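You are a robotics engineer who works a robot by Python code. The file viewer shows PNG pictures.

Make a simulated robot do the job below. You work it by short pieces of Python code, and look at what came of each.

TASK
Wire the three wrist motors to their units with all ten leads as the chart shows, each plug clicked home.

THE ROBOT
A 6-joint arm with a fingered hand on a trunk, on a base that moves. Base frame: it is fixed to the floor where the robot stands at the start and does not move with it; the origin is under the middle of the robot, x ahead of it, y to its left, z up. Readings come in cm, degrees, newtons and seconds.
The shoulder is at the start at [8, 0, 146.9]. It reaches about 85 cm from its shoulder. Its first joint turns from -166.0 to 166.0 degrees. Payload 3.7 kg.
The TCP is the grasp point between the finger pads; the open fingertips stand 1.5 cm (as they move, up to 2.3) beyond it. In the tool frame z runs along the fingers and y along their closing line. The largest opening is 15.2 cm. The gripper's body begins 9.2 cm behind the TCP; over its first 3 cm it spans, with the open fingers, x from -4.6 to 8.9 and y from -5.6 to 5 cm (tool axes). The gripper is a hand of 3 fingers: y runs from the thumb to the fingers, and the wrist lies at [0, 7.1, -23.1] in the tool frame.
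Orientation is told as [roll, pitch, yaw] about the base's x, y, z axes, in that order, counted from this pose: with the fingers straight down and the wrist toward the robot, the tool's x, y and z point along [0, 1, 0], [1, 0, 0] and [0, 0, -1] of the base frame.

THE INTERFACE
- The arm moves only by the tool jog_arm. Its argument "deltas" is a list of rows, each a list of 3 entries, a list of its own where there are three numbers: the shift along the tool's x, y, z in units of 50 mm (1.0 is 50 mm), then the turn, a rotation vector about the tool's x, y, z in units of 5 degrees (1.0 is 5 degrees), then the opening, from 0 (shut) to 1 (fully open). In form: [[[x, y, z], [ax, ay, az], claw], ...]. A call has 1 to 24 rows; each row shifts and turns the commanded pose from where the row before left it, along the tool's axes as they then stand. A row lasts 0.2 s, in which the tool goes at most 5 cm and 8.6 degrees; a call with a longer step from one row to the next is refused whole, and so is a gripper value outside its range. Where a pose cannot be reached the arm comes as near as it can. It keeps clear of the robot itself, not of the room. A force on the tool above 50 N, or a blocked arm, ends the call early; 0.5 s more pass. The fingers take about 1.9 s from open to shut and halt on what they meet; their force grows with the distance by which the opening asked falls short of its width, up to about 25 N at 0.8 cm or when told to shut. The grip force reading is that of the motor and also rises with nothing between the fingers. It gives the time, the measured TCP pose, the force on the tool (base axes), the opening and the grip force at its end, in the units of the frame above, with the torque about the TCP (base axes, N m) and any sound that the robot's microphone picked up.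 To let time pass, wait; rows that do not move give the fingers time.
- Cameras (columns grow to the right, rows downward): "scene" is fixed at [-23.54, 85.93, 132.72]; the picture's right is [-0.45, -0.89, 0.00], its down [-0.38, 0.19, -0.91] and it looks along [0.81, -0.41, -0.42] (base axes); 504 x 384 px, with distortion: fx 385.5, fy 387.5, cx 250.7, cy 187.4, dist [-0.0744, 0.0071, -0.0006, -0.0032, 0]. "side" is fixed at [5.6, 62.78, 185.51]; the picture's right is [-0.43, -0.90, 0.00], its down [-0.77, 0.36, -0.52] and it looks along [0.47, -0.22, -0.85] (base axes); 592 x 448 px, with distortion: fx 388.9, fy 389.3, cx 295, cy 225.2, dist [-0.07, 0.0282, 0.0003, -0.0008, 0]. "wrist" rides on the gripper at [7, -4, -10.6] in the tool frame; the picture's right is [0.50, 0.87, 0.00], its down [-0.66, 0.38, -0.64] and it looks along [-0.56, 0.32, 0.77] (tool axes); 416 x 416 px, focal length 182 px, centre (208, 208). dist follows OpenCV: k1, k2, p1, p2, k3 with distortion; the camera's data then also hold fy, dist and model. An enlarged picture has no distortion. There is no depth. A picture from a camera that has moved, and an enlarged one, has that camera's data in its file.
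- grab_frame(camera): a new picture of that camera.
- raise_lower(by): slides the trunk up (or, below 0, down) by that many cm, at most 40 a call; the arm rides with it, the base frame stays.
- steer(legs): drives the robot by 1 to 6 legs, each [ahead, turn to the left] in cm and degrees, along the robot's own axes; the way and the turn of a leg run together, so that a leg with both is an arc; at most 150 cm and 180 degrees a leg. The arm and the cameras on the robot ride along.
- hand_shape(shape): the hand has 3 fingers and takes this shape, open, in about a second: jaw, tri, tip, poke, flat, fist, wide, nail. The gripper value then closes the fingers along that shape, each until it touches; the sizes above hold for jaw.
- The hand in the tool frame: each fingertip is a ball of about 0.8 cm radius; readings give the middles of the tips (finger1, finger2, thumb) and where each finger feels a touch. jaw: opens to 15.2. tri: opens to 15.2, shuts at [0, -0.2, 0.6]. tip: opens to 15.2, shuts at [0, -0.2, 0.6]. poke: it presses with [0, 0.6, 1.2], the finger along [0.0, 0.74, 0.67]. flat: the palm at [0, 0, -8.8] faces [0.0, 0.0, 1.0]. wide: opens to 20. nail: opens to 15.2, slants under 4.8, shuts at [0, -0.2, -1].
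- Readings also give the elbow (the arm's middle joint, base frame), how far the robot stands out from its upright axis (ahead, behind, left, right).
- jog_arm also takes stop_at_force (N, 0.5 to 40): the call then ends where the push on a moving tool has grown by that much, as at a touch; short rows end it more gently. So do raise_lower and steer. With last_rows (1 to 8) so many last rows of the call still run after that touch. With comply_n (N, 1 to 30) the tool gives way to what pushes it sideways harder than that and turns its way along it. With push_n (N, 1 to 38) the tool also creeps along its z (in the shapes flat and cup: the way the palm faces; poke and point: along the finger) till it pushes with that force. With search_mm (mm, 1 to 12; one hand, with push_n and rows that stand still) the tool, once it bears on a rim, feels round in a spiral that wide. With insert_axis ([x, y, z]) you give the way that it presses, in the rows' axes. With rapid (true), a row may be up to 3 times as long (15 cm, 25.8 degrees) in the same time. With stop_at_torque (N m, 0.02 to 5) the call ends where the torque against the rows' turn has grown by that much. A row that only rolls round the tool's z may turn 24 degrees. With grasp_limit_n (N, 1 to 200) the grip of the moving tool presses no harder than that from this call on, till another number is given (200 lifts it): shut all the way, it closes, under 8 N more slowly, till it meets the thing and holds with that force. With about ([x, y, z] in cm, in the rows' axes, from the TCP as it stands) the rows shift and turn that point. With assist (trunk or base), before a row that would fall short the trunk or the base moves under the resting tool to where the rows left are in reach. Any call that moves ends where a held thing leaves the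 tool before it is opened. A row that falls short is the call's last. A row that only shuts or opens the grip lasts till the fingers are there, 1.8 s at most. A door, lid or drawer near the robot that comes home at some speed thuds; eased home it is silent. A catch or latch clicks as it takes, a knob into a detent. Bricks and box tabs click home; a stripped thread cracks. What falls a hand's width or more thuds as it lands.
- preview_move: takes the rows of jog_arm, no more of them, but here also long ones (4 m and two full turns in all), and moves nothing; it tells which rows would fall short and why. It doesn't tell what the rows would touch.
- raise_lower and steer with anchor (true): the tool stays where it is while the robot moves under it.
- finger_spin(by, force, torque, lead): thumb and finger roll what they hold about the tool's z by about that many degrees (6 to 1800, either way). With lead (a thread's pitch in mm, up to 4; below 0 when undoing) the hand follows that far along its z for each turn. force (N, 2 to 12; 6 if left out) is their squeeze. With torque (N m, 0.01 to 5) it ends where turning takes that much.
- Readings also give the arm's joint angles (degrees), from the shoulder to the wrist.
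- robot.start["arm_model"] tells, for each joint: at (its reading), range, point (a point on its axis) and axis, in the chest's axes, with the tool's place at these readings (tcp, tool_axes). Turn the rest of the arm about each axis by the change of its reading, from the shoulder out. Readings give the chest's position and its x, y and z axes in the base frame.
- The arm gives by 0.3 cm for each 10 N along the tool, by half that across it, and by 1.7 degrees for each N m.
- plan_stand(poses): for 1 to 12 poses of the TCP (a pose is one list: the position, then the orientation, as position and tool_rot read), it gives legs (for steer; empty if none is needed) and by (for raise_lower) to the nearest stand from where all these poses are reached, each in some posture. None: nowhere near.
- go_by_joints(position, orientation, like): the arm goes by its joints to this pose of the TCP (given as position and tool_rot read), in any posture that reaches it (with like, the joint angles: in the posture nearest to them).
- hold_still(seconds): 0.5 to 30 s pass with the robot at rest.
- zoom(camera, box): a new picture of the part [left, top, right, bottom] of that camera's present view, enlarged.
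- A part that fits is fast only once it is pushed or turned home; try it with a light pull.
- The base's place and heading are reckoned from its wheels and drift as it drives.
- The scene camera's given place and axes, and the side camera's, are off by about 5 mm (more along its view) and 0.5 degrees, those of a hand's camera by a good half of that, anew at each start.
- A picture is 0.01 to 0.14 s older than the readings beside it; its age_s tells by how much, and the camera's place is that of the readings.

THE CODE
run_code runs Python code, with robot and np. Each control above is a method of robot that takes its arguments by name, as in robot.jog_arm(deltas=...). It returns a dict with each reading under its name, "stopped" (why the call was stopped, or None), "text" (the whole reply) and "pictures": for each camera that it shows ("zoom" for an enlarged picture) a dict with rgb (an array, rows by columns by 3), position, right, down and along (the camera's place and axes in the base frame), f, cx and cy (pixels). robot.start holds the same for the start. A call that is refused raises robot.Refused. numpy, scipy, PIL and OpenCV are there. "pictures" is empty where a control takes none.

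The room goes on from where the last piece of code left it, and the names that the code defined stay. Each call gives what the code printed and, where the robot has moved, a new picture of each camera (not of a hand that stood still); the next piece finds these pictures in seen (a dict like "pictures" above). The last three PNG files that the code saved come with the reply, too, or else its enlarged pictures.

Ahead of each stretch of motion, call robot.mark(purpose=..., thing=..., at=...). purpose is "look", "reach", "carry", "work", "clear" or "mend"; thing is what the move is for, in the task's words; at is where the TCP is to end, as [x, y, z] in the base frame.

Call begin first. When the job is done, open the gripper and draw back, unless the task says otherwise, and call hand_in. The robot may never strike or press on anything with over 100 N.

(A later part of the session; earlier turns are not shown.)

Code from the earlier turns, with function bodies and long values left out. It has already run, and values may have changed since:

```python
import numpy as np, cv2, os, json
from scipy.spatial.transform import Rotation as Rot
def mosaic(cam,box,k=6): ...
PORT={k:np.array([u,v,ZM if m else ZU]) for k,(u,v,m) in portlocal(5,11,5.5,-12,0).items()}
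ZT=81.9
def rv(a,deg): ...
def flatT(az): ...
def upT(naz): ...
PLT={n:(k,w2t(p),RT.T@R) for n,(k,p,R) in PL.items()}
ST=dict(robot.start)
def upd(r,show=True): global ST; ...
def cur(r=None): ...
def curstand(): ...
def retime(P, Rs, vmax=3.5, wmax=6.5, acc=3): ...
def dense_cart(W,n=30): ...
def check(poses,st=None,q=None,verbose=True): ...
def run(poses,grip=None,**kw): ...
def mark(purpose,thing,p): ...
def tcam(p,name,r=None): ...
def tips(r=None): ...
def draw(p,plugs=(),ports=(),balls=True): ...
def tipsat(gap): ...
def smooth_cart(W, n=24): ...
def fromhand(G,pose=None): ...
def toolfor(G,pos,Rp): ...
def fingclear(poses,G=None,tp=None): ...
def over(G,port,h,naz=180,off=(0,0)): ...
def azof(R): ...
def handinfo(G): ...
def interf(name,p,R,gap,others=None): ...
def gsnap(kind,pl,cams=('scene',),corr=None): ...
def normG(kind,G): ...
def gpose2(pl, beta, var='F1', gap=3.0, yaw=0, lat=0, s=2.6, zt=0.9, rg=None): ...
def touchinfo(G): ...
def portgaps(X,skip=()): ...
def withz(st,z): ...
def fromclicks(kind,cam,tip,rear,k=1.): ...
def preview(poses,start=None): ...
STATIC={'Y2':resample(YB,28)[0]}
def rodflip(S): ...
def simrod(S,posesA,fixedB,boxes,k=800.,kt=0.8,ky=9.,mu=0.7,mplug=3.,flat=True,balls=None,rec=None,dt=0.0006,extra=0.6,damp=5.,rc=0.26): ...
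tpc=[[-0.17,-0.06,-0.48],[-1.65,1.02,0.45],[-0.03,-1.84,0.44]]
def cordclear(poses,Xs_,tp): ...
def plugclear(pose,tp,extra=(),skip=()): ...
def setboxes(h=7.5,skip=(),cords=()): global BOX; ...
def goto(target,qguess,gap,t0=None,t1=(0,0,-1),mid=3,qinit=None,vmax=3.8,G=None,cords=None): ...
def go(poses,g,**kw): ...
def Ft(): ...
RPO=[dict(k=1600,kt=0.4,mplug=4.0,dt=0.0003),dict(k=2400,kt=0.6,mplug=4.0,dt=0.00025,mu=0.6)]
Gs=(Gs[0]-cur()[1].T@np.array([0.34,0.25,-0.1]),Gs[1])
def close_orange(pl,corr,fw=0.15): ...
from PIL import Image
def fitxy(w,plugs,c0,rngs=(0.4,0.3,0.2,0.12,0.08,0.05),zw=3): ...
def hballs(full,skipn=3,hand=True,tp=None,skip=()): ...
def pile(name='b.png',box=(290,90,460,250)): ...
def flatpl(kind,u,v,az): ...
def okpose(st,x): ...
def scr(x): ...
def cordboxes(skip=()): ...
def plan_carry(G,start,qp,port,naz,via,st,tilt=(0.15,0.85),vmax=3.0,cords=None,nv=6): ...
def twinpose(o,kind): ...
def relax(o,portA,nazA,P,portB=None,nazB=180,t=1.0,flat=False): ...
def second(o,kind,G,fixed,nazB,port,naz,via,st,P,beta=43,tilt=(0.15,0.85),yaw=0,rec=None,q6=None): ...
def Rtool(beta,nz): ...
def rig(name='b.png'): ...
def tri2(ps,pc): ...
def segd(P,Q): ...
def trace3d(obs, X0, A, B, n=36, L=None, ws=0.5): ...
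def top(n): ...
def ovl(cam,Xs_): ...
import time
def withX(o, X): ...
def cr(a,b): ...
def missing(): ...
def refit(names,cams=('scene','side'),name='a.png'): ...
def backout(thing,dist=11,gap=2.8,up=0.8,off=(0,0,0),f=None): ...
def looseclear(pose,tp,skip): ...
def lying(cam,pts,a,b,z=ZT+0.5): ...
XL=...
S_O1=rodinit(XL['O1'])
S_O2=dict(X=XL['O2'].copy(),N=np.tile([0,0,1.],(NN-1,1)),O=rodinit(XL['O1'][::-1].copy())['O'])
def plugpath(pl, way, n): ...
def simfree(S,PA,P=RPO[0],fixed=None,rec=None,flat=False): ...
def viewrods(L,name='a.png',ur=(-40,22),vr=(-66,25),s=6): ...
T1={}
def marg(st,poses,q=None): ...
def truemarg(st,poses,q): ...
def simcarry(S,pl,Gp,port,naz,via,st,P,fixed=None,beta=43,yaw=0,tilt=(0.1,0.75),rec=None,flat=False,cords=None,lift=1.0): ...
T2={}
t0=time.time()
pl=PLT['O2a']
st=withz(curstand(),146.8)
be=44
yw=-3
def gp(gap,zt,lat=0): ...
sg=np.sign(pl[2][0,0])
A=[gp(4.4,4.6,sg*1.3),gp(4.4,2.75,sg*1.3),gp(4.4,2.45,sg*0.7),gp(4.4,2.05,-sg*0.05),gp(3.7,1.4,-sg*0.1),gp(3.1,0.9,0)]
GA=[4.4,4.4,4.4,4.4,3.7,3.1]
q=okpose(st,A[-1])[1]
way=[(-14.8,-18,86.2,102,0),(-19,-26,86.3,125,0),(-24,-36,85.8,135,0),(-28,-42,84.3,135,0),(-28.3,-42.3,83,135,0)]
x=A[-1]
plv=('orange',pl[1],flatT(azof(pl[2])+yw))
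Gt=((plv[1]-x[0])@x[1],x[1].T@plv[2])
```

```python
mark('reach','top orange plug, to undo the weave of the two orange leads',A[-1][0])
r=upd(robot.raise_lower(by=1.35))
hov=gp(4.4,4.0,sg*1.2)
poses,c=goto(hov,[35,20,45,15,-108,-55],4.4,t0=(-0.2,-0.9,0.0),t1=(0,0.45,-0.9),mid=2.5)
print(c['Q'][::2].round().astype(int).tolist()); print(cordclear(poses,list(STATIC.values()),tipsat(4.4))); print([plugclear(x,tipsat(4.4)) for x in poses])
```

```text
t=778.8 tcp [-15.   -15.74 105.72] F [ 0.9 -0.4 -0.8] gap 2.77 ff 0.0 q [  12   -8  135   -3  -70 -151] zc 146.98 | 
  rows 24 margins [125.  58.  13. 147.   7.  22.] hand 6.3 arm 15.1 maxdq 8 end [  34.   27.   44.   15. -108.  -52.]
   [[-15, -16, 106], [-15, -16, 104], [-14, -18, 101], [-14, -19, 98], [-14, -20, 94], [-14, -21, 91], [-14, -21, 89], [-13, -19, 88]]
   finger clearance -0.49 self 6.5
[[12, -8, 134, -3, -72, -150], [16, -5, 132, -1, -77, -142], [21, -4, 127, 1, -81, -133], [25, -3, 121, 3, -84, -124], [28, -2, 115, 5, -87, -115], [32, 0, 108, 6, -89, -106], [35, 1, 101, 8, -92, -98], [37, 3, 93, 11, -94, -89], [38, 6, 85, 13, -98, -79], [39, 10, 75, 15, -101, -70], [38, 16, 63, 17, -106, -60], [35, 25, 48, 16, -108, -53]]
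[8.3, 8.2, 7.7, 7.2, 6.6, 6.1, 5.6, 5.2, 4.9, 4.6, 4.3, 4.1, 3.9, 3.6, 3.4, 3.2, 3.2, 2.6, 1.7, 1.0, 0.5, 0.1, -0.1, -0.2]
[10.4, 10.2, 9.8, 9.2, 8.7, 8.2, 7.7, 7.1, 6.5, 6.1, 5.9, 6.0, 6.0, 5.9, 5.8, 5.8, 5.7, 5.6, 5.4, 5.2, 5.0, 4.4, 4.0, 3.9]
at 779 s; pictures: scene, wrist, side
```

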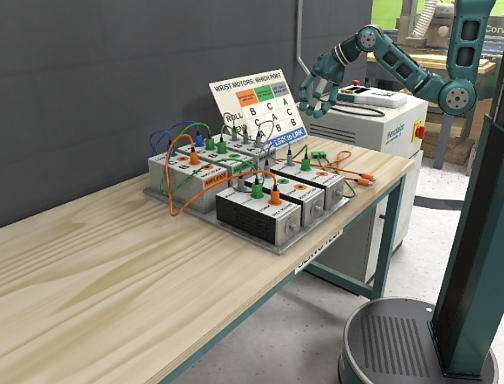

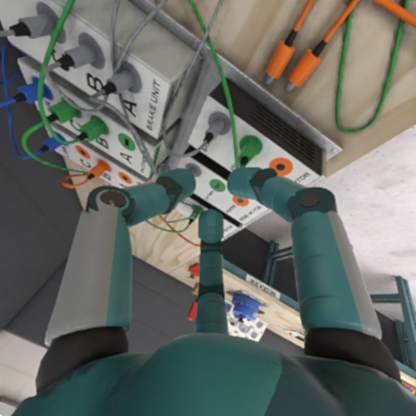

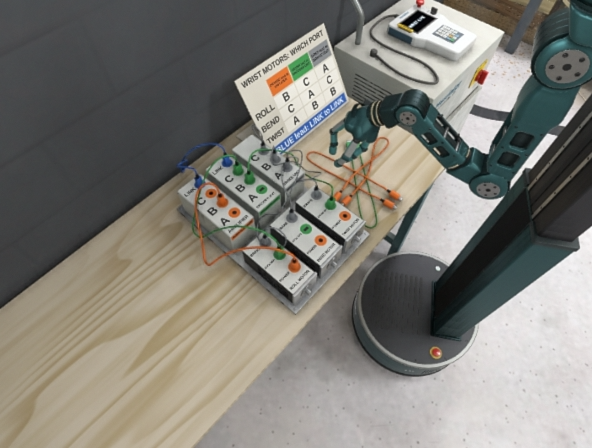

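```python
if preview(poses):
    r=go(poses,np.interp(np.arange(len(poses)),[0,8],[2.8,4.4])/15.2)
    w=tcam(mosaic('wrist',[110,100,320,300],k=3),'wrist'); P2=[PLT['O2a'],PLT['O2b']]; wc,corr=fitxy(w,P2,np.array([0,-0.1,0]),zw=1)
    Image.fromarray(draw(wc,P2,[],False)).save('b.png'); print((tips()+corr).round(2))
```

```text
preview: every row is in reach
t=784.1 tcp [-13.06 -19.13  87.42] F [ 0.7  0.1 -0.3] gap 4.34 ff 0.0 q [  34   26   45   15 -109  -52] zc 146.87 | joints allow a turn about the tool's z of: [20.0, -120.0]
   left [-0.07 -0.03 -0.04] 0.39
[-0.21  0.02 -0.15 -0.   -0.   -0.  ] res 0.012 131 corr [-0.21  0.02 -0.15]
[[-13.53 -16.61  89.06]
 [-10.59 -19.54  85.76]
 [-15.75 -19.93  85.74]]
at 784 s; pictures: scene, wrist, side, b.png
```

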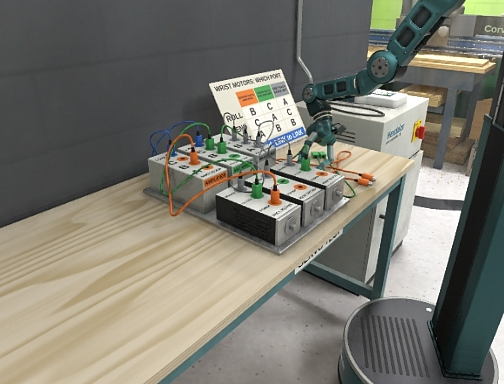

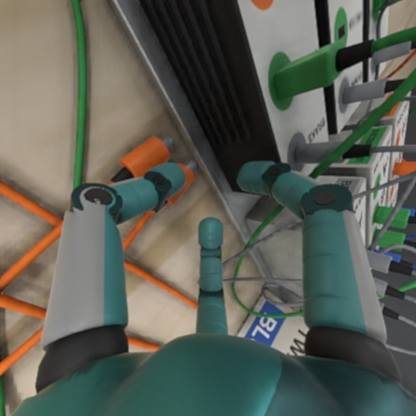

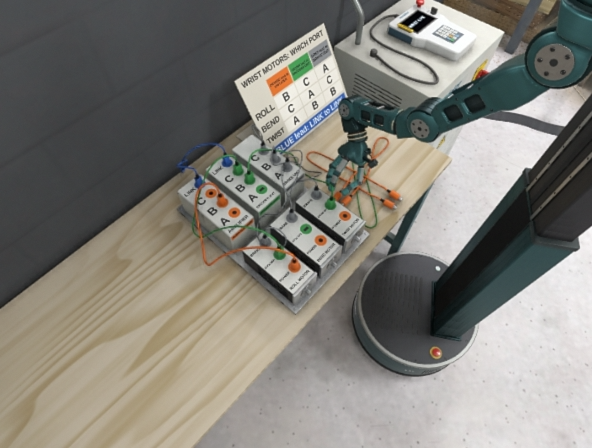

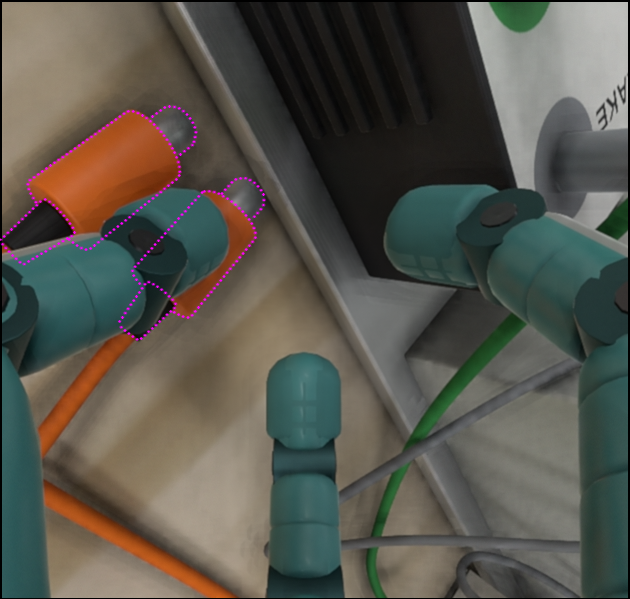

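```python
S_=[(4.4,3.3,1.2),(4.4,2.7,1.15),(4.4,2.45,0.65),(4.4,2.15,0.1),(4.4,1.9,-0.35),(4.3,1.55,-0.45),(3.8,1.3,-0.3),(3.3,1.15,-0.1)]
ps=[(gp(g,z,sg*l)[0]-corr,gp(g,z,sg*l)[1]) for g,z,l in S_]; c=check(ps)
r=run(ps,grip=np.array([s[0] for s in S_])/15.2,stop_at_force=3.5)
print((tips()+corr).round(2))
w=tcam(mosaic('wrist',[110,100,320,300],k=3),'wrist'); wc,corr2=fitxy(w,[PLT['O2a']],corr,zw=1)
Image.fromarray(draw(wc,P2,[],False)).save('b.png')
```

```text
rows 8 margins [130.  92.  31. 149.   9. 117.] hand 5.7 arm 16.3 maxdq 5 end [  34.   29.   33.   14. -100.  -55.]
t=786.3 tcp [-14.24 -19.21  84.47] F [ 0.1 -0.3 -0.3] gap 3.36 ff 0.0 q [  34   29   33   14 -100  -55] zc 146.87 | joints allow a turn about the tool's z of: [0.0, -120.0]
   left [ 0.03 -0.09  0.01] 0.3
[[-14.57 -17.49  85.44]
 [-12.61 -19.51  83.34]
 [-16.35 -19.81  83.28]]
[-0.12  0.13 -0.03 -0.01  0.    0.01] res 0.017 84 corr [-0.12  0.13 -0.03]
at 786 s; pictures: scene, wrist, side, b.png
```

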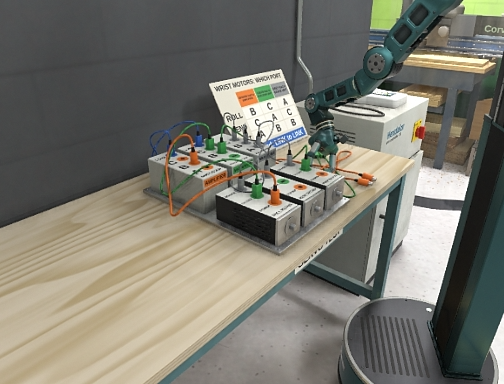

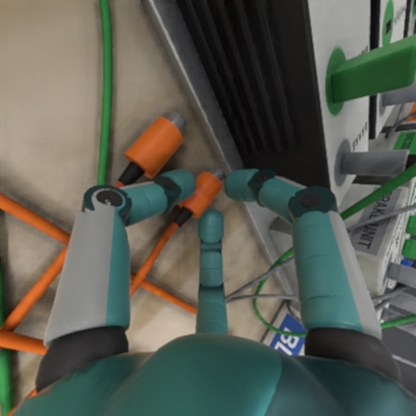

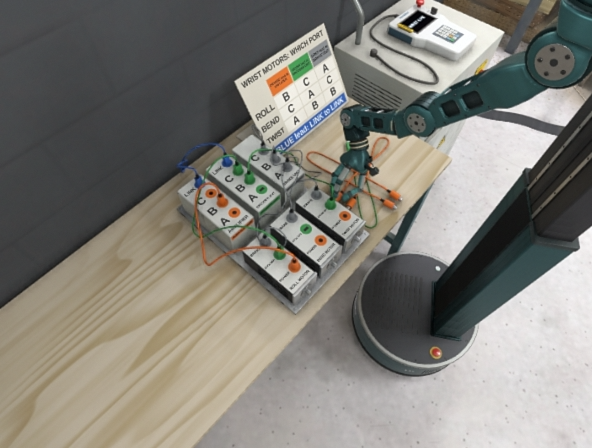

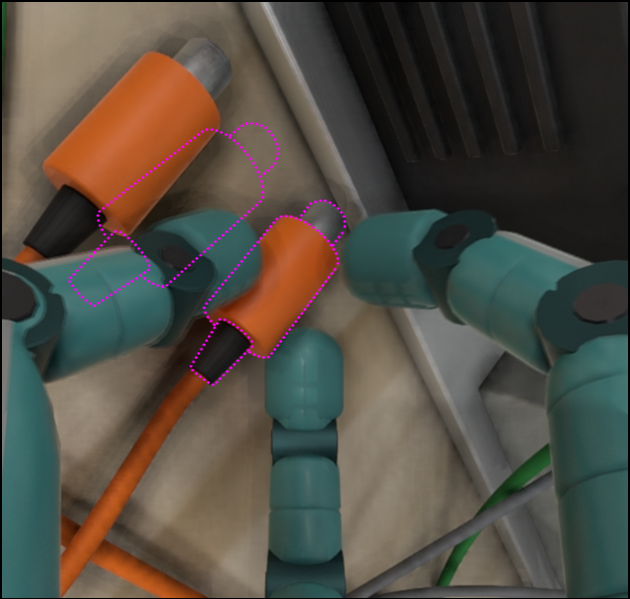

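```python
corr=np.array([-0.15,0.1,-0.08]); pg,Rg=gp(3.3,0.9,0); print((pg-corr-cur()[0]).round(2))
tg=pg-corr; p,R=cur()
r=run([(p+(tg-p)*[0.5,0.5,0.5],Rg),(tg,Rg)]+[(tg+[0,0,z],Rg) for z in(-0.13,-0.26,-0.39,-0.5)],stop_at_force=3); T=tips()+corr; print(T.round(2),'over table',(T[1:,2].mean()-ZT).round(2))
print(((T-pl[1])@pl[2]).round(2))
```

```text
[ 0.07 -0.16 -0.31]
t=788.2 tcp [-14.05 -19.44  84.04] F [ 0.6 -0.7  1.1] gap 3.25 ff 0.1 q [ 34  31  28  14 -97 -56] zc 146.87 | touch: [-, -, [-0.5, -2.56, 1.51]] ; joints allow a turn about the tool's z of: [0.0, -120.0] ; stopped in row 5: the force on the tool changed by as much as was asked; the commanded pose now lies on the row's line, as far along as the tool got
   left [-0.12  0.08 -0.38] 0.3
[[-14.36 -17.2   85.33]
 [-12.03 -19.62  82.6 ]
 [-16.27 -19.92  82.73]] over table 0.76
[[-0.25  2.42 -0.  ]
 [-2.23 -0.31 -2.72]
 [ 2.01 -0.18 -2.43]]
at 788 s; pictures: scene, wrist, side
```

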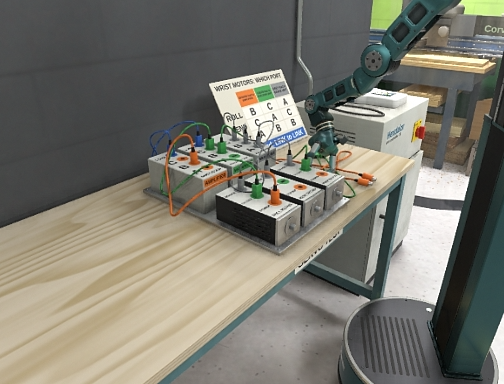

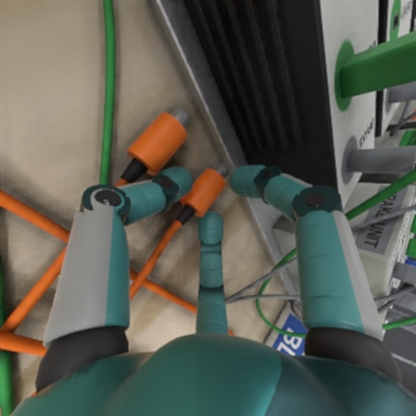

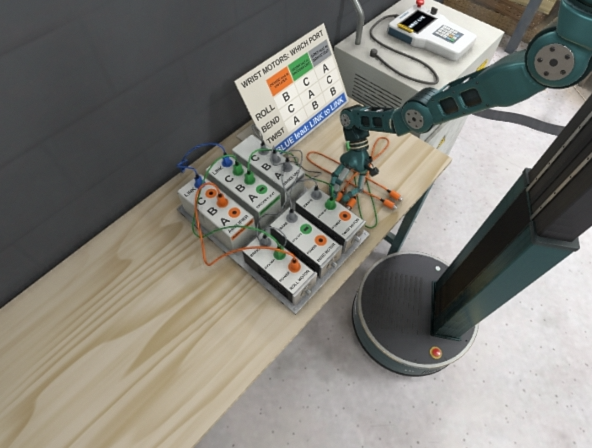

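```python
r=close_orange(pl,corr,fw=0.15)
if ST['finger_gap']>1.7 and ST['finger_force']>8:
    p,R=cur(); mark('carry','top orange plug: lay it aside to undo the weave',np.array([-26.5,-44,84]))
    ps=[(p+[-0.05*z,-0.25*z,z],rv([0,0,1],1.2*z)@R) for z in(0.5,1.3,2.3,3.2)]; c=check(ps)
    r=run(ps); print(r['fingertips'])
    a0,Ra=fromhand(Gs); G,V=gsnap('orange',('orange',a0+corr,Ra),cams=('side',),corr=corr); G=normG('orange',(G[0]-cur()[1].T@corr,G[1])); handinfo(G); touchinfo(G)
```

```text
t=789.3 tcp [-14.1  -19.29  83.89] F [ 0.  -0.2  5.3] gap 2.79 ff 20.3 q [ 34  31  27  14 -96 -56] zc 146.88 | mean force: [-0.41, 0.14, 5.4] ; touch: [[0.25, 0.27, 0.82], [-1.21, 0.4, 0.33], [-0.34, -1.4, 0.43]] ; joints allow a turn about the tool's z of: [0.0, -120.0]
   left [ 0.03 -0.01 -0.15] 0.53
[[0.7, 0.37, -0.07], [-1.4, 0.89, 0.23], [0.02, -1.74, 0.36]] [[0.25, 0.27, 0.82], [-1.21, 0.4, 0.33], [-0.34, -1.4, 0.43]]
  rows 4 margins [129.  93.  27. 150.   6. 115.] hand 5.5 arm 16.2 maxdq 5 end [  35.   27.   43.   12. -109.  -57.]
t=790.6 tcp [-14.51 -20.01  86.98] F [ 0.5  0.  -0.4] gap 2.65 ff 14.6 q [  34   26   45   12 -109  -56] zc 146.87 | touch: [[0.13, 0.32, 0.79], [-1.2, 0.43, 0.38], [-0.24, -1.45, 0.45]] ; joints allow a turn about the tool's z of: [20.0, -120.0]
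   left [ 0.25 -0.08  0.11] 0.37
[[0.62, 0.39, -0.11], [-1.53, 0.78, 0.4], [0.02, -1.74, 0.36]]
  fit moved [ 0.4   0.12 -0.02] [-10.3   4.1 -10.7] res 0.013
  tips in plug frame [[-0.5, 1.62, -1.79], [-1.5, -0.27, -2.46], [1.37, 0.44, -2.3]] beta 38
  tips in plug frame [[0.04, 1.62, -1.65], [-1.4, 0.04, -2.32], [1.56, 0.02, -2.17]] beta 38
  touches in plug frame [[-0.19, 0.72, -1.22], [-0.93, 0.12, -2.25], [1.17, -0.08, -2.16]]
at 791 s; pictures: scene, wrist, side, a.png
```

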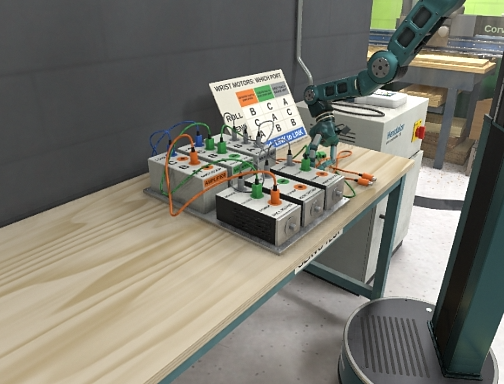

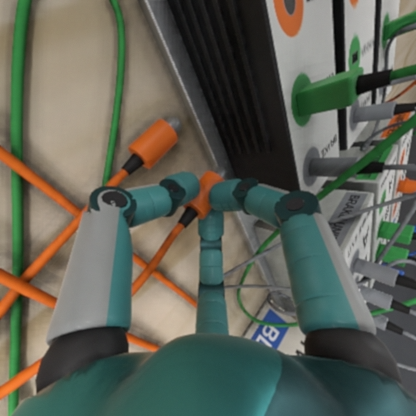

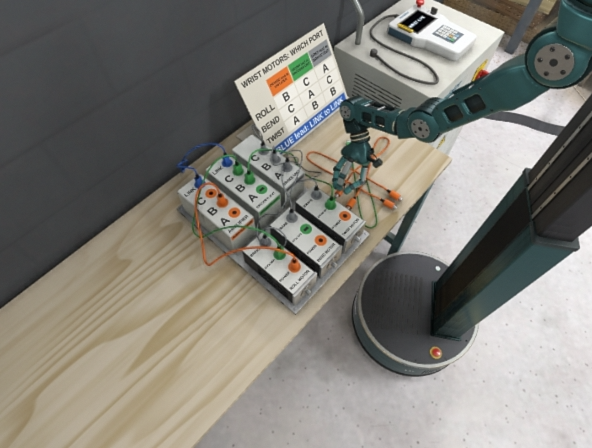

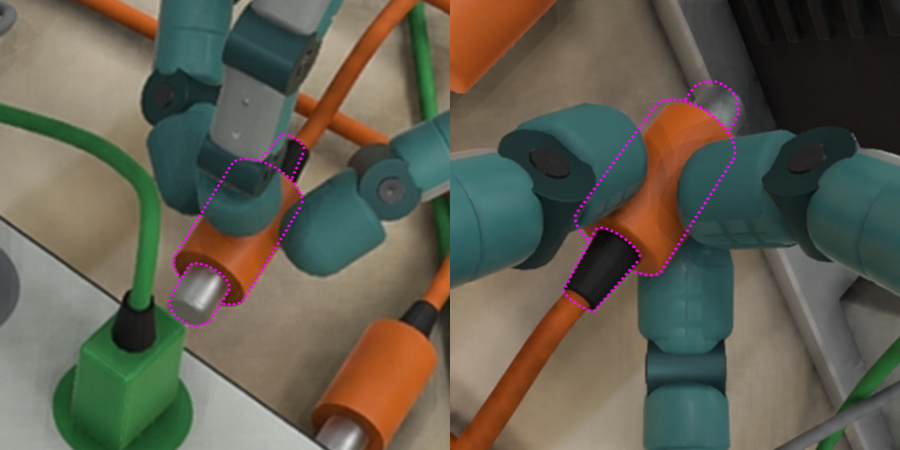

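```python
p,R=cur(); a0,Ra=fromhand(G); az0=azof(Ra); plv=('orange',a0,flatT(az0)); Gt=((a0-p)@R,R.T@plv[2]); print(a0.round(2),az0)
way=[(-19.5,-26,86.3,124,0),(-24,-35.5,86.0,134,0),(-27.5,-41,84.8,135,0),(-28.5,-42.3,83.8,135,0)]
D=[toolfor(Gt,*y) for y in plugpath(plv,way,40)]
ps=retime(*dense_cart(D),vmax=2.4,wmax=5,acc=2); c=check(ps); print([looseclear(x,np.array(ST['fingertips']),('O2a',)) for x in ps][::2])
if c['m']>2 and preview(ps):
    r=run(ps); PV=pile()
```

```text
[-14.86 -18.16  85.78] 101.43615053028313
  rows 14 margins [104.  89.  40. 138.   4.  59.] hand 6.2 arm 16.8 maxdq 6 end [  60.   24.   43.  -26.  -99. -113.]
[{'O2b': 1.4}, {}, {}, {}, {}, {}, {}]
   preview: every row is in reach
t=794.0 tcp [-27.06 -43.58  85.  ] F [-0.5 -0.4  0. ] gap 2.63 ff 18.2 q [  60   24   43  -26  -99 -113] zc 146.87 | touch: [[0.02, 0.19, 0.84], [-1.19, 0.39, 0.38], [-0.32, -1.32, 0.36]] ; joints allow a turn about the tool's z of: [10.0, -60.0]
   left [-0.12 -0.07 -0.  ] 0.12
at 794 s; pictures: scene, wrist, side, b.png
```

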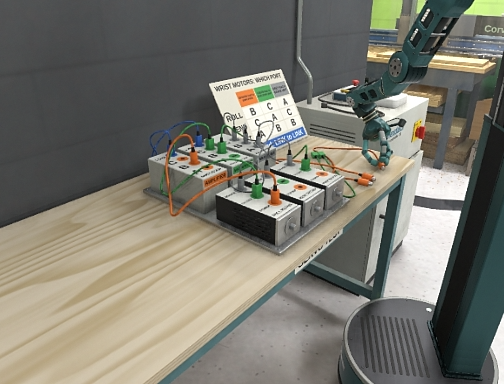

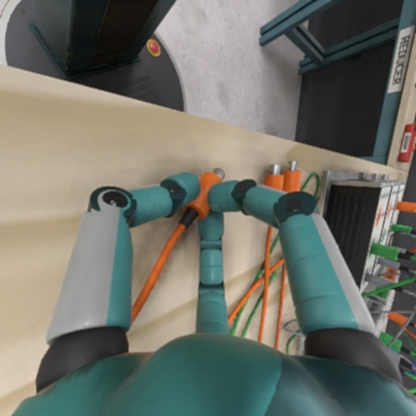

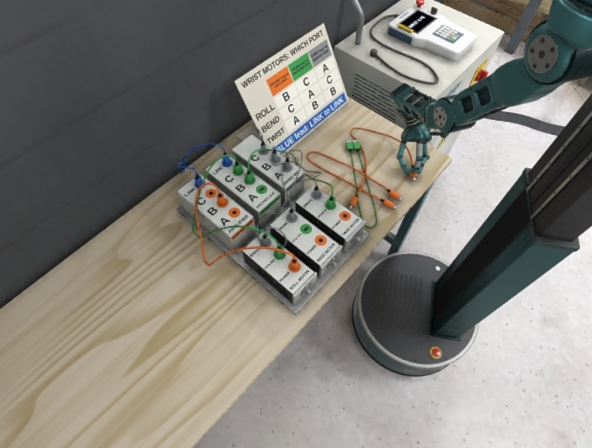

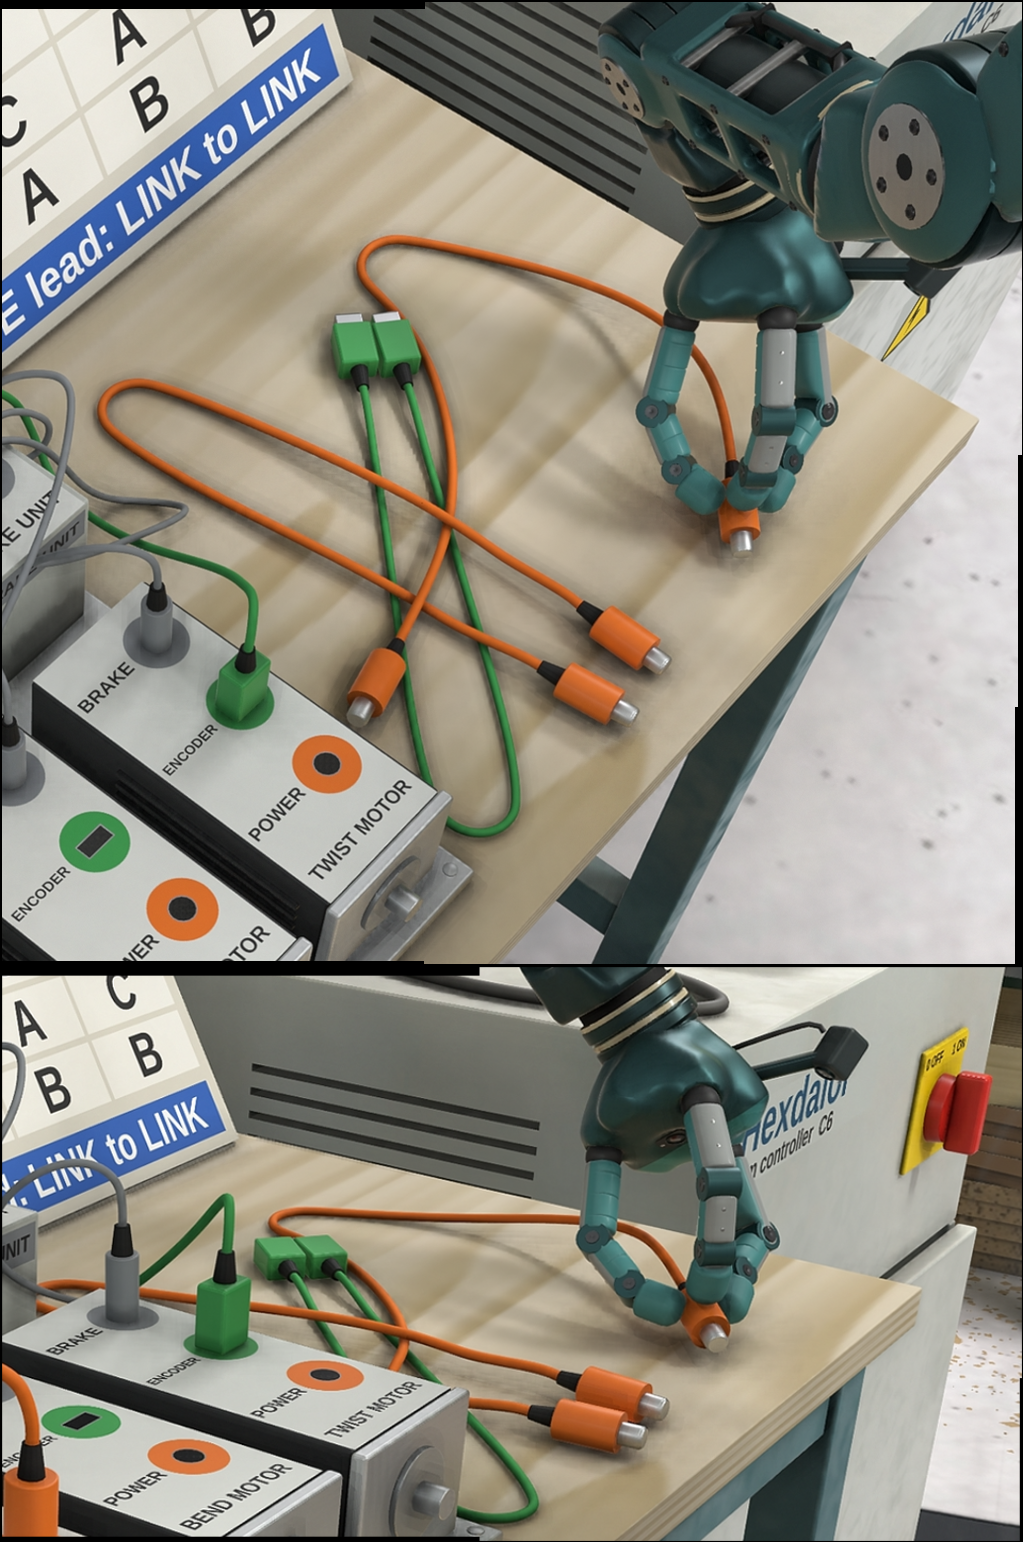

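```python
p,R=cur()
r=run([(p+[0,0,-z],R) for z in(0.35,0.65,0.85,1.0,1.15,1.3)],stop_at_force=2.2); print((tips()[:,2]-ZT).round(2))
if r['stopped'] or (tips()[1:,2].mean()-ZT)<1.1:
    p,R=cur(); mark('clear','orange plug laid aside',p+[0,0,4])
    r=run([(p+[0,0,0.1],R),(p+[0,0,0.2],R)],grip=np.array([2.9,3.4])/15.2)
    PLT['O2a']=flatpl('orange',-28.6,-42.3,135); PLT['O2b']=fromclicks('orange',PV[0],(358,722),(400,641)); refit(['O2a','O2b','O1a','O1b'])
```

```text
t=795.3 tcp [-26.92 -43.65  84.23] F [-0.6 -0.7  0.2] gap 2.64 ff 20.5 q [  60   26   39  -25  -96 -111] zc 146.87 | touch: [[0.25, 0.2, 0.74], [-1.19, 0.37, 0.26], [-0.22, -1.32, 0.39]] ; joints allow a turn about the tool's z of: [10.0, -60.0] ; stopped in row 4: the force on the tool changed by as much as was asked; the commanded pose now lies on the row's line, as far along as the tool got
   left [-0.14  0.07 -0.53] 0.14
[2.91 1.55 1.46]
t=796.2 tcp [-27.   -43.67  84.47] F [ 0.1 -0.8 -0.3] gap 3.31 ff 0.0 q [  60   25   40  -25  -97 -112] zc 146.88 | joints allow a turn about the tool's z of: [10.0, -60.0]
   left [ 0.08  0.01 -0.04] 0.0
O2a [-29.85 -41.67  82.95] 136.2 res 0.024 moved [-1.25  0.63  0.  ]
O2b [-20.   -19.37  82.91] 104.1 res 0.008 moved [0.13 0.07 0.  ]
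O1a [-30.07 -28.23  82.91] -173.8 res 0.009 moved [-0.01  0.03  0.  ]
O1b [-29.39 -32.36  82.91] 177.5 res 0.012 moved [ 0.1  -0.07  0.  ]
at 797 s; pictures: scene, wrist, side, a.png
```

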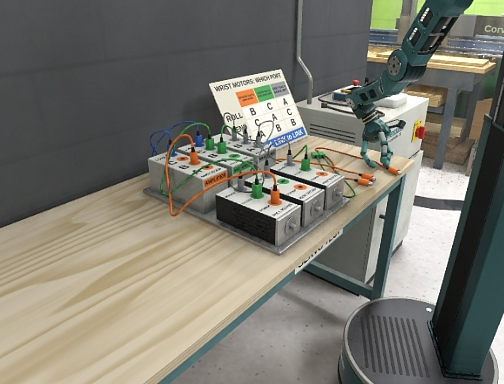

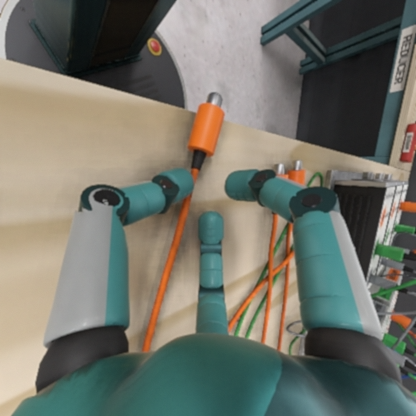

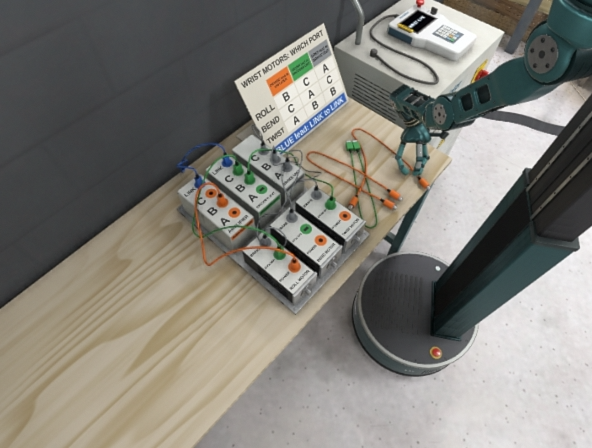

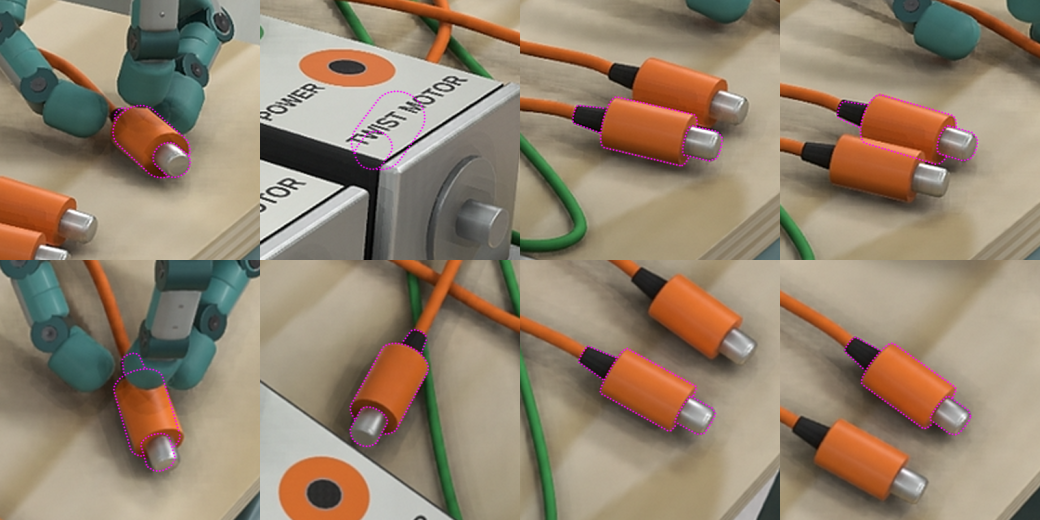

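```python
PV=pile()
w=tcam(mosaic('wrist',[100,40,340,240],k=3),'wrist'); Image.fromarray(w['rgb']).save('a.png')
```

```text
at 797 s; pictures: b.png, a.png
```

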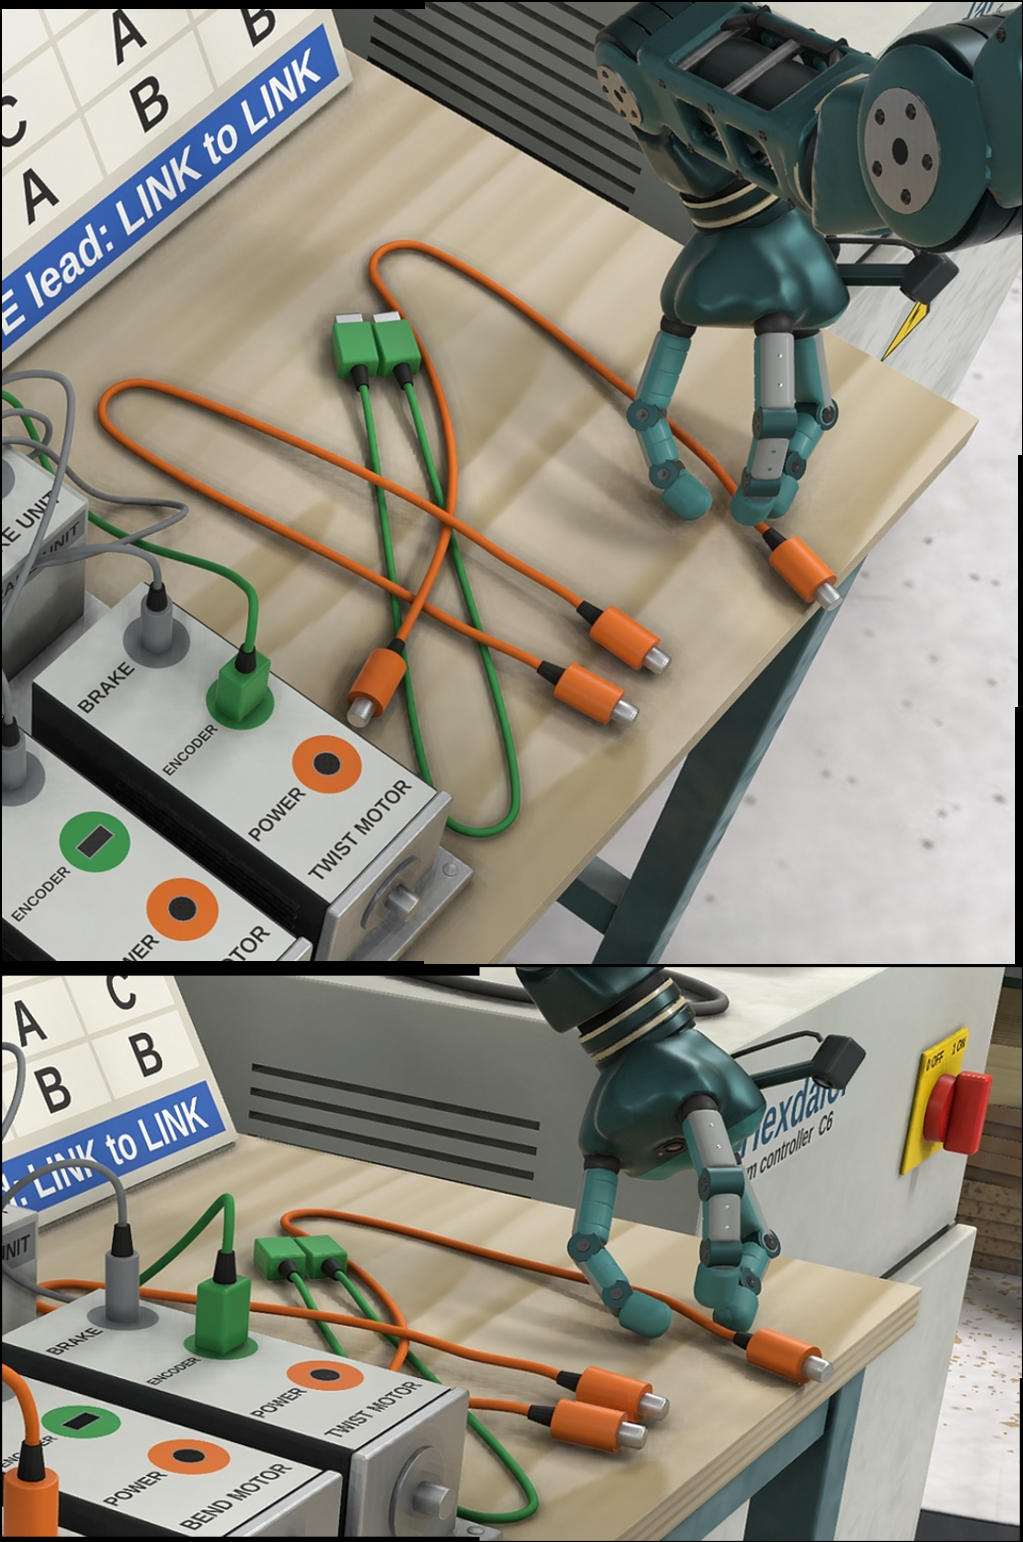

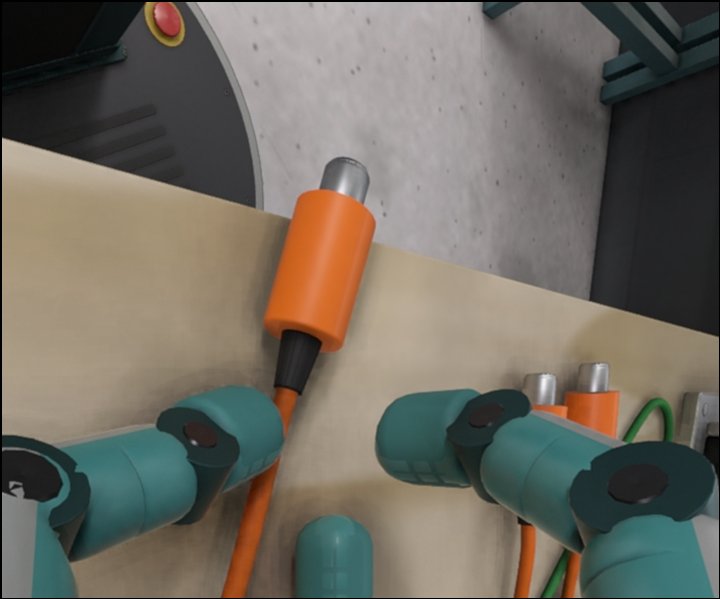

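```python
PLT['O2a']=fromclicks('orange',PV[0],(834,603),(767,531)); refit(['O2a'])
pl=PLT['O1b']; be=43; yw=-7
pg,Rg=gpose2(pl,be,gap=3.1,s=2.3,yaw=yw); print(interf('O1b',pg,Rg,3.1),okpose(curstand(),(pg,Rg)))
hov=(pg+[0,0,2.2],Rg)
poses,c=goto(hov,okpose(curstand(),hov)[1],3.2,t0=(0,0,1),t1=(0,0,-1),mid=2.5)
print(c['Q'][::2].round().astype(int).tolist()); print([looseclear(x,tipsat(3.2),()) for x in poses]); print([round(float((x[0]+tipsat(3.2)@x[1].T)[:,2].min()-ZT),1) for x in poses])
```

```text
O2a [-34.   -42.47  82.91] 162.3 res 0.013 moved [-0.06  0.03  0.  ]
{'O1a': [0.38, 0.37], 'O1b': [0.11, 0.73]} (np.float64(15.771057919534286), array([  28.25861255,   15.45216986,   54.38325216,  -28.67438177,
        -99.22894208, -119.60992101]))
  rows 8 margins [105.  79.  39. 135.   8.  49.] hand 6.2 arm 12.2 maxdq 6 end [  28.   13.   63.  -29. -105. -123.]
   [[-27, -44, 85], [-27, -38, 87], [-27, -32, 86]]
   finger clearance 2.47 self 7.5
[[59, 25, 41, -26, -98, -113], [51, 22, 48, -28, -104, -118], [38, 18, 55, -27, -107, -121], [29, 14, 62, -29, -105, -122]]
[{'O2a': 1.0}, {'O2a': 1.1}, {'O2a': 1.9}, {}, {'O1b': 0.9}, {'O1b': 0.9}, {'O1a': 1.3, 'O1b': 1.1}, {'O1a': 1.1, 'O1b': 1.0}]
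[1.9, 2.7, 3.5, 3.9, 3.9, 3.5, 3.2, 3.1]
at 797 s; pictures: a.png
```

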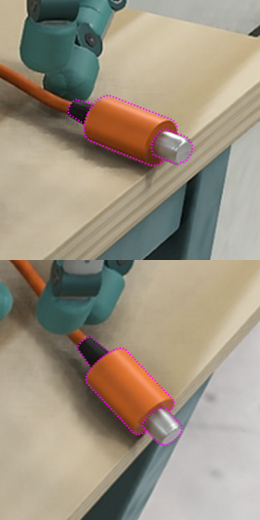

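```python
p,R=cur(); dR=Rot.from_matrix(Rg@R.T).as_rotvec(); RR=lambda f:Rot.from_rotvec(dR*f).as_matrix()@R
W=[(p,R),(p+[0,0.1,1.5],RR(0.03)),(p+[0,2.2,2.6],RR(0.25)),(hov[0]+[0,-3.5,0.9],RR(0.8)),hov]
poses=retime(*smooth_cart(W),vmax=2.4,wmax=6.5,acc=2); c=check(poses); print([looseclear(x,tipsat(3.2),()) for x in poses])
if c['m']>2 and preview(poses):
    mark('reach','orange plug for TWIST POWER',pg); r=run(poses,grip=3.3/15.2)
    w=tcam(mosaic('wrist',[110,100,320,300],k=3),'wrist'); P2=[PLT['O1a'],PLT['O1b']]; wc,corr=fitxy(w,P2,np.array([-0.1,-0.1,0]),zw=1)
    Image.fromarray(draw(wc,P2,[],False)).save('b.png'); refit(['O2a'])
```

```text
rows 8 margins [104.  79.  44. 134.   9.  47.] hand 6.8 arm 13.3 maxdq 9 end [  28.   13.   63.  -29. -105. -123.]
[{'O2a': 1.2}, {'O2a': 1.7}, {}, {}, {}, {'O1b': 1.1}, {'O1b': 0.6}, {'O1a': 1.1, 'O1b': 1.0}]
   preview: every row is in reach
t=798.9 tcp [-27.26 -32.35  86.33] F [-0.5  0.1 -0.6] gap 3.37 ff 0.2 q [  28   13   63  -30 -105 -122] zc 146.87 | joints allow a turn about the tool's z of: [40.0, -50.0]
   left [-0.06 -0.07 -0.08] 0.4
[-0.42 -0.3   0.07  0.01  0.01 -0.02] res 0.016 126 corr [-0.42 -0.3   0.07]
O2a [-34.01 -42.47  82.91] 162.3 res 0.012 moved [-0. -0.  0.]
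at 799 s; pictures: scene, wrist, side, b.png, a.png
```

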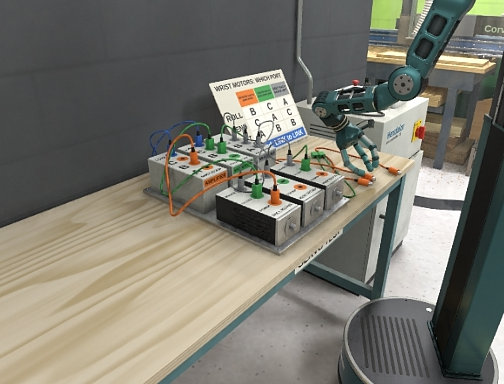

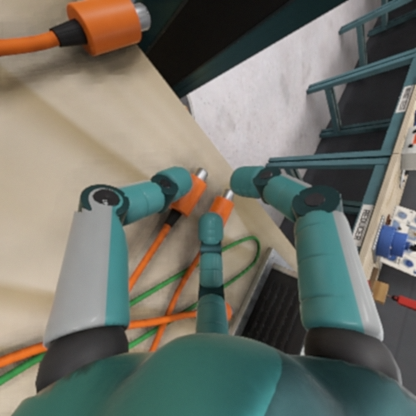

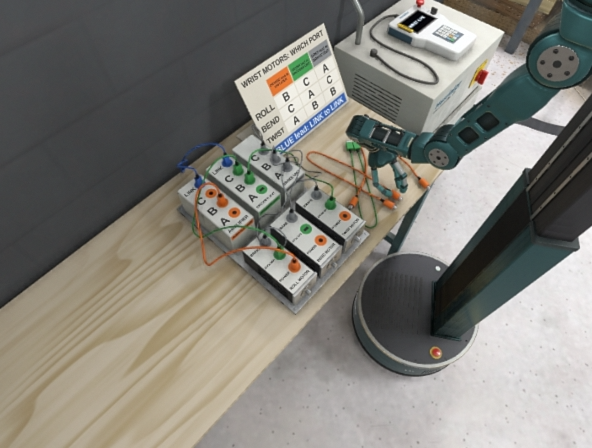

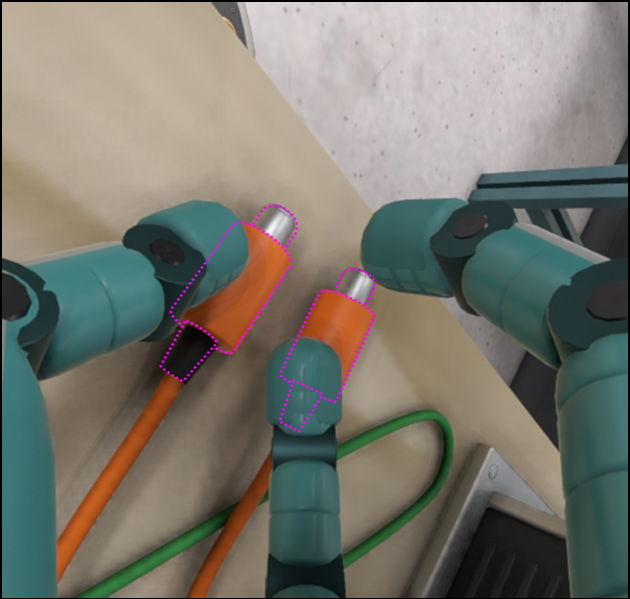

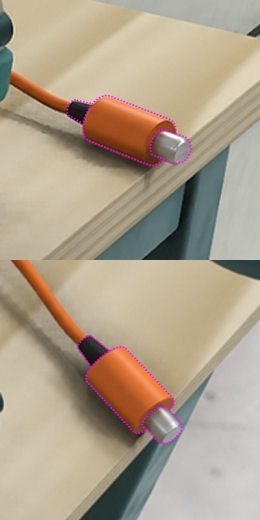

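```python
def down(pg,Rg,corr,gap,f=3):
    tg=pg-corr; ps=retime(*dense_cart([cur(),(tg+[0,0,1.3],Rg),(tg+[0,0,0.2],Rg)]),vmax=0.6,wmax=4,acc=1); ps+=[(tg+[0,0,z],Rg) for z in(0.03,-0.12,-0.27,-0.42,-0.55)]
    r=run(ps,grip=gap/15.2,stop_at_force=f); T=tips()+corr; print('   over table',(T[1:,2]-ZT).round(2)); return T
corr=np.array([-0.42,-0.3,0.0])
T=down(pg,Rg,corr,3.05); print(((T-pl[1])@pl[2]).round(2))
w=tcam(mosaic('wrist',[130,120,290,290],k=3),'wrist'); wc,corr2=fitxy(w,P2,corr,zw=1); Image.fromarray(draw(wc,P2,[],False)).save('b.png')
```

```text
t=801.0 tcp [-27.06 -32.17  84.05] F [0.2 0.2 0.7] gap 3.13 ff 0.1 q [  28   16   54  -28  -99 -119] zc 146.87 | touch: [-, -, [-0.49, -2.59, 1.46]] ; joints allow a turn about the tool's z of: [30.0, -50.0] ; stopped in row 8: the force on the tool changed by as much as was asked; the commanded pose now lies on the row's line, as far along as the tool got
   left [ 0.16  0.04 -0.55] 0.37
   over table [0.76 0.88]
[[-0.31  2.49  0.04]
 [-2.01 -0.25 -2.56]
 [ 2.11 -0.13 -1.98]]
[-0.35 -0.31  0.1   0.2   0.    0.  ] res 0.019 153 corr [-0.35 -0.27  0.13]
at 801 s; pictures: scene, wrist, side, b.png
```

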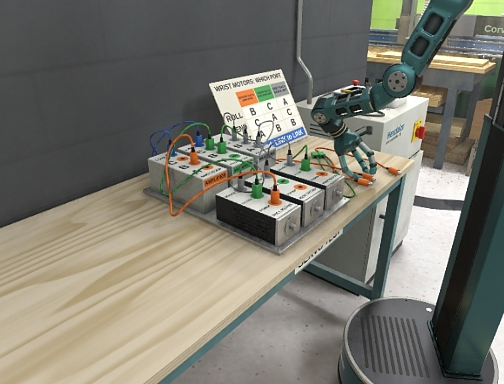

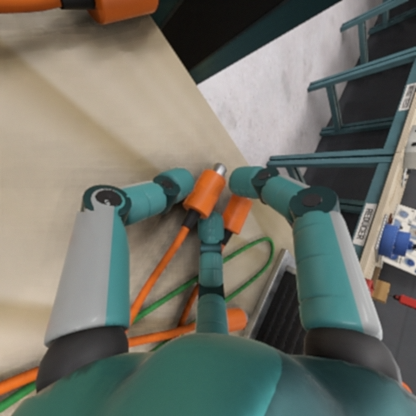

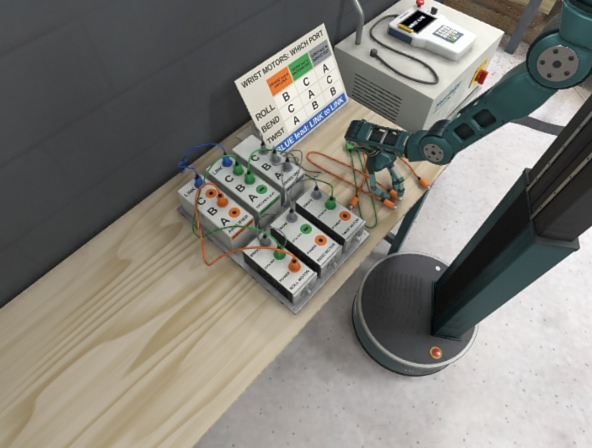

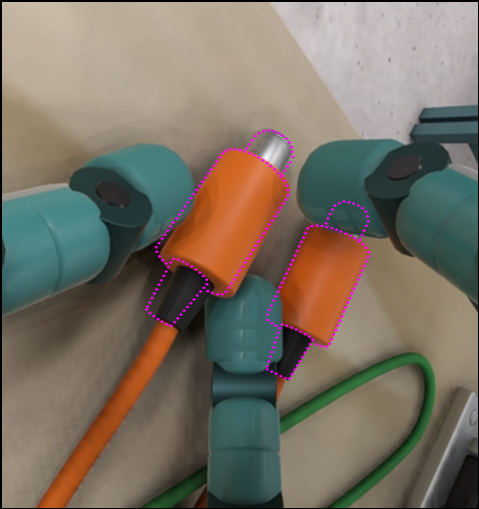

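```python
r=close_orange(pl,corr,fw=0.0)
if ST['finger_gap']>1.7 and ST['finger_force']>8:
    p,R=cur(); mark('carry','orange TWIST lead plug to TWIST POWER',over(Gs,'twistP',0.9,205)[0])
    ps=[(p+[0.08*z,0.05*z,z],R) for z in(0.5,1.3,2.3,3.3)]; c=check(ps)
    r=run(ps); print(r['fingertips'])
    a0,Ra=fromhand(G); G,V=gsnap('orange',('orange',a0+corr,Ra),cams=('scene','side'),corr=corr); G=normG('orange',(G[0]-cur()[1].T@corr,G[1])); handinfo(G); touchinfo(G)
```

```text
t=802.5 tcp [-26.99 -32.26  83.93] F [-0.4 -0.5  7.4] gap 2.7 ff 20.0 q [  28   17   52  -28  -99 -119] zc 146.88 | mean force: [-0.5, -0.22, 6.92] ; touch: [[0.95, 0.01, 0.98], [-1.05, 0.22, 0.21], [-0.27, -1.49, 0.49]] ; joints allow a turn about the tool's z of: [20.0, -50.0]
   left [-0.07  0.09 -0.18] 0.39
[[0.91, 0.53, 0.18], [-1.38, 0.67, 0.36], [-0.07, -2.06, 0.44]] [[0.95, 0.01, 0.98], [-1.05, 0.22, 0.21], [-0.27, -1.49, 0.49]]
  rows 4 margins [136.  80.  52. 135.   8.  48.] hand 5.4 arm 12.5 maxdq 4 end [  28.   14.   63.  -29. -107. -124.]
t=803.8 tcp [-26.73 -31.94  86.97] F [-0.3  0.   0.1] gap 2.65 ff 14.3 q [  28   14   64  -29 -107 -123] zc 146.87 | touch: [[0.36, -0.06, 0.71], [-1.09, 0.33, 0.36], [-0.35, -1.48, 0.54]] ; joints allow a turn about the tool's z of: [40.0, -50.0]
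   left [ 0.01 -0.15  0.26] 0.6
[[0.68, 0.39, 0.04], [-1.4, 0.85, 0.45], [-0.02, -2.03, 0.38]]
  fit moved [ 0.17 -0.34  0.09] [  9.6   5.2 -20.3] res 0.009
  tips in plug frame [[-0.82, 1.29, -2.3], [-1.62, -0.66, -2.81], [1.45, 0.2, -2.63]] beta 28
  tips in plug frame [[0.06, 1.59, -1.91], [-1.42, 0.09, -2.42], [1.75, -0.28, -2.24]] beta 28
  touches in plug frame [[0.2, 0.83, -1.52], [-0.81, 0.1, -2.43], [1.09, -0.32, -2.18]]
at 804 s; pictures: scene, wrist, side, a.png
```

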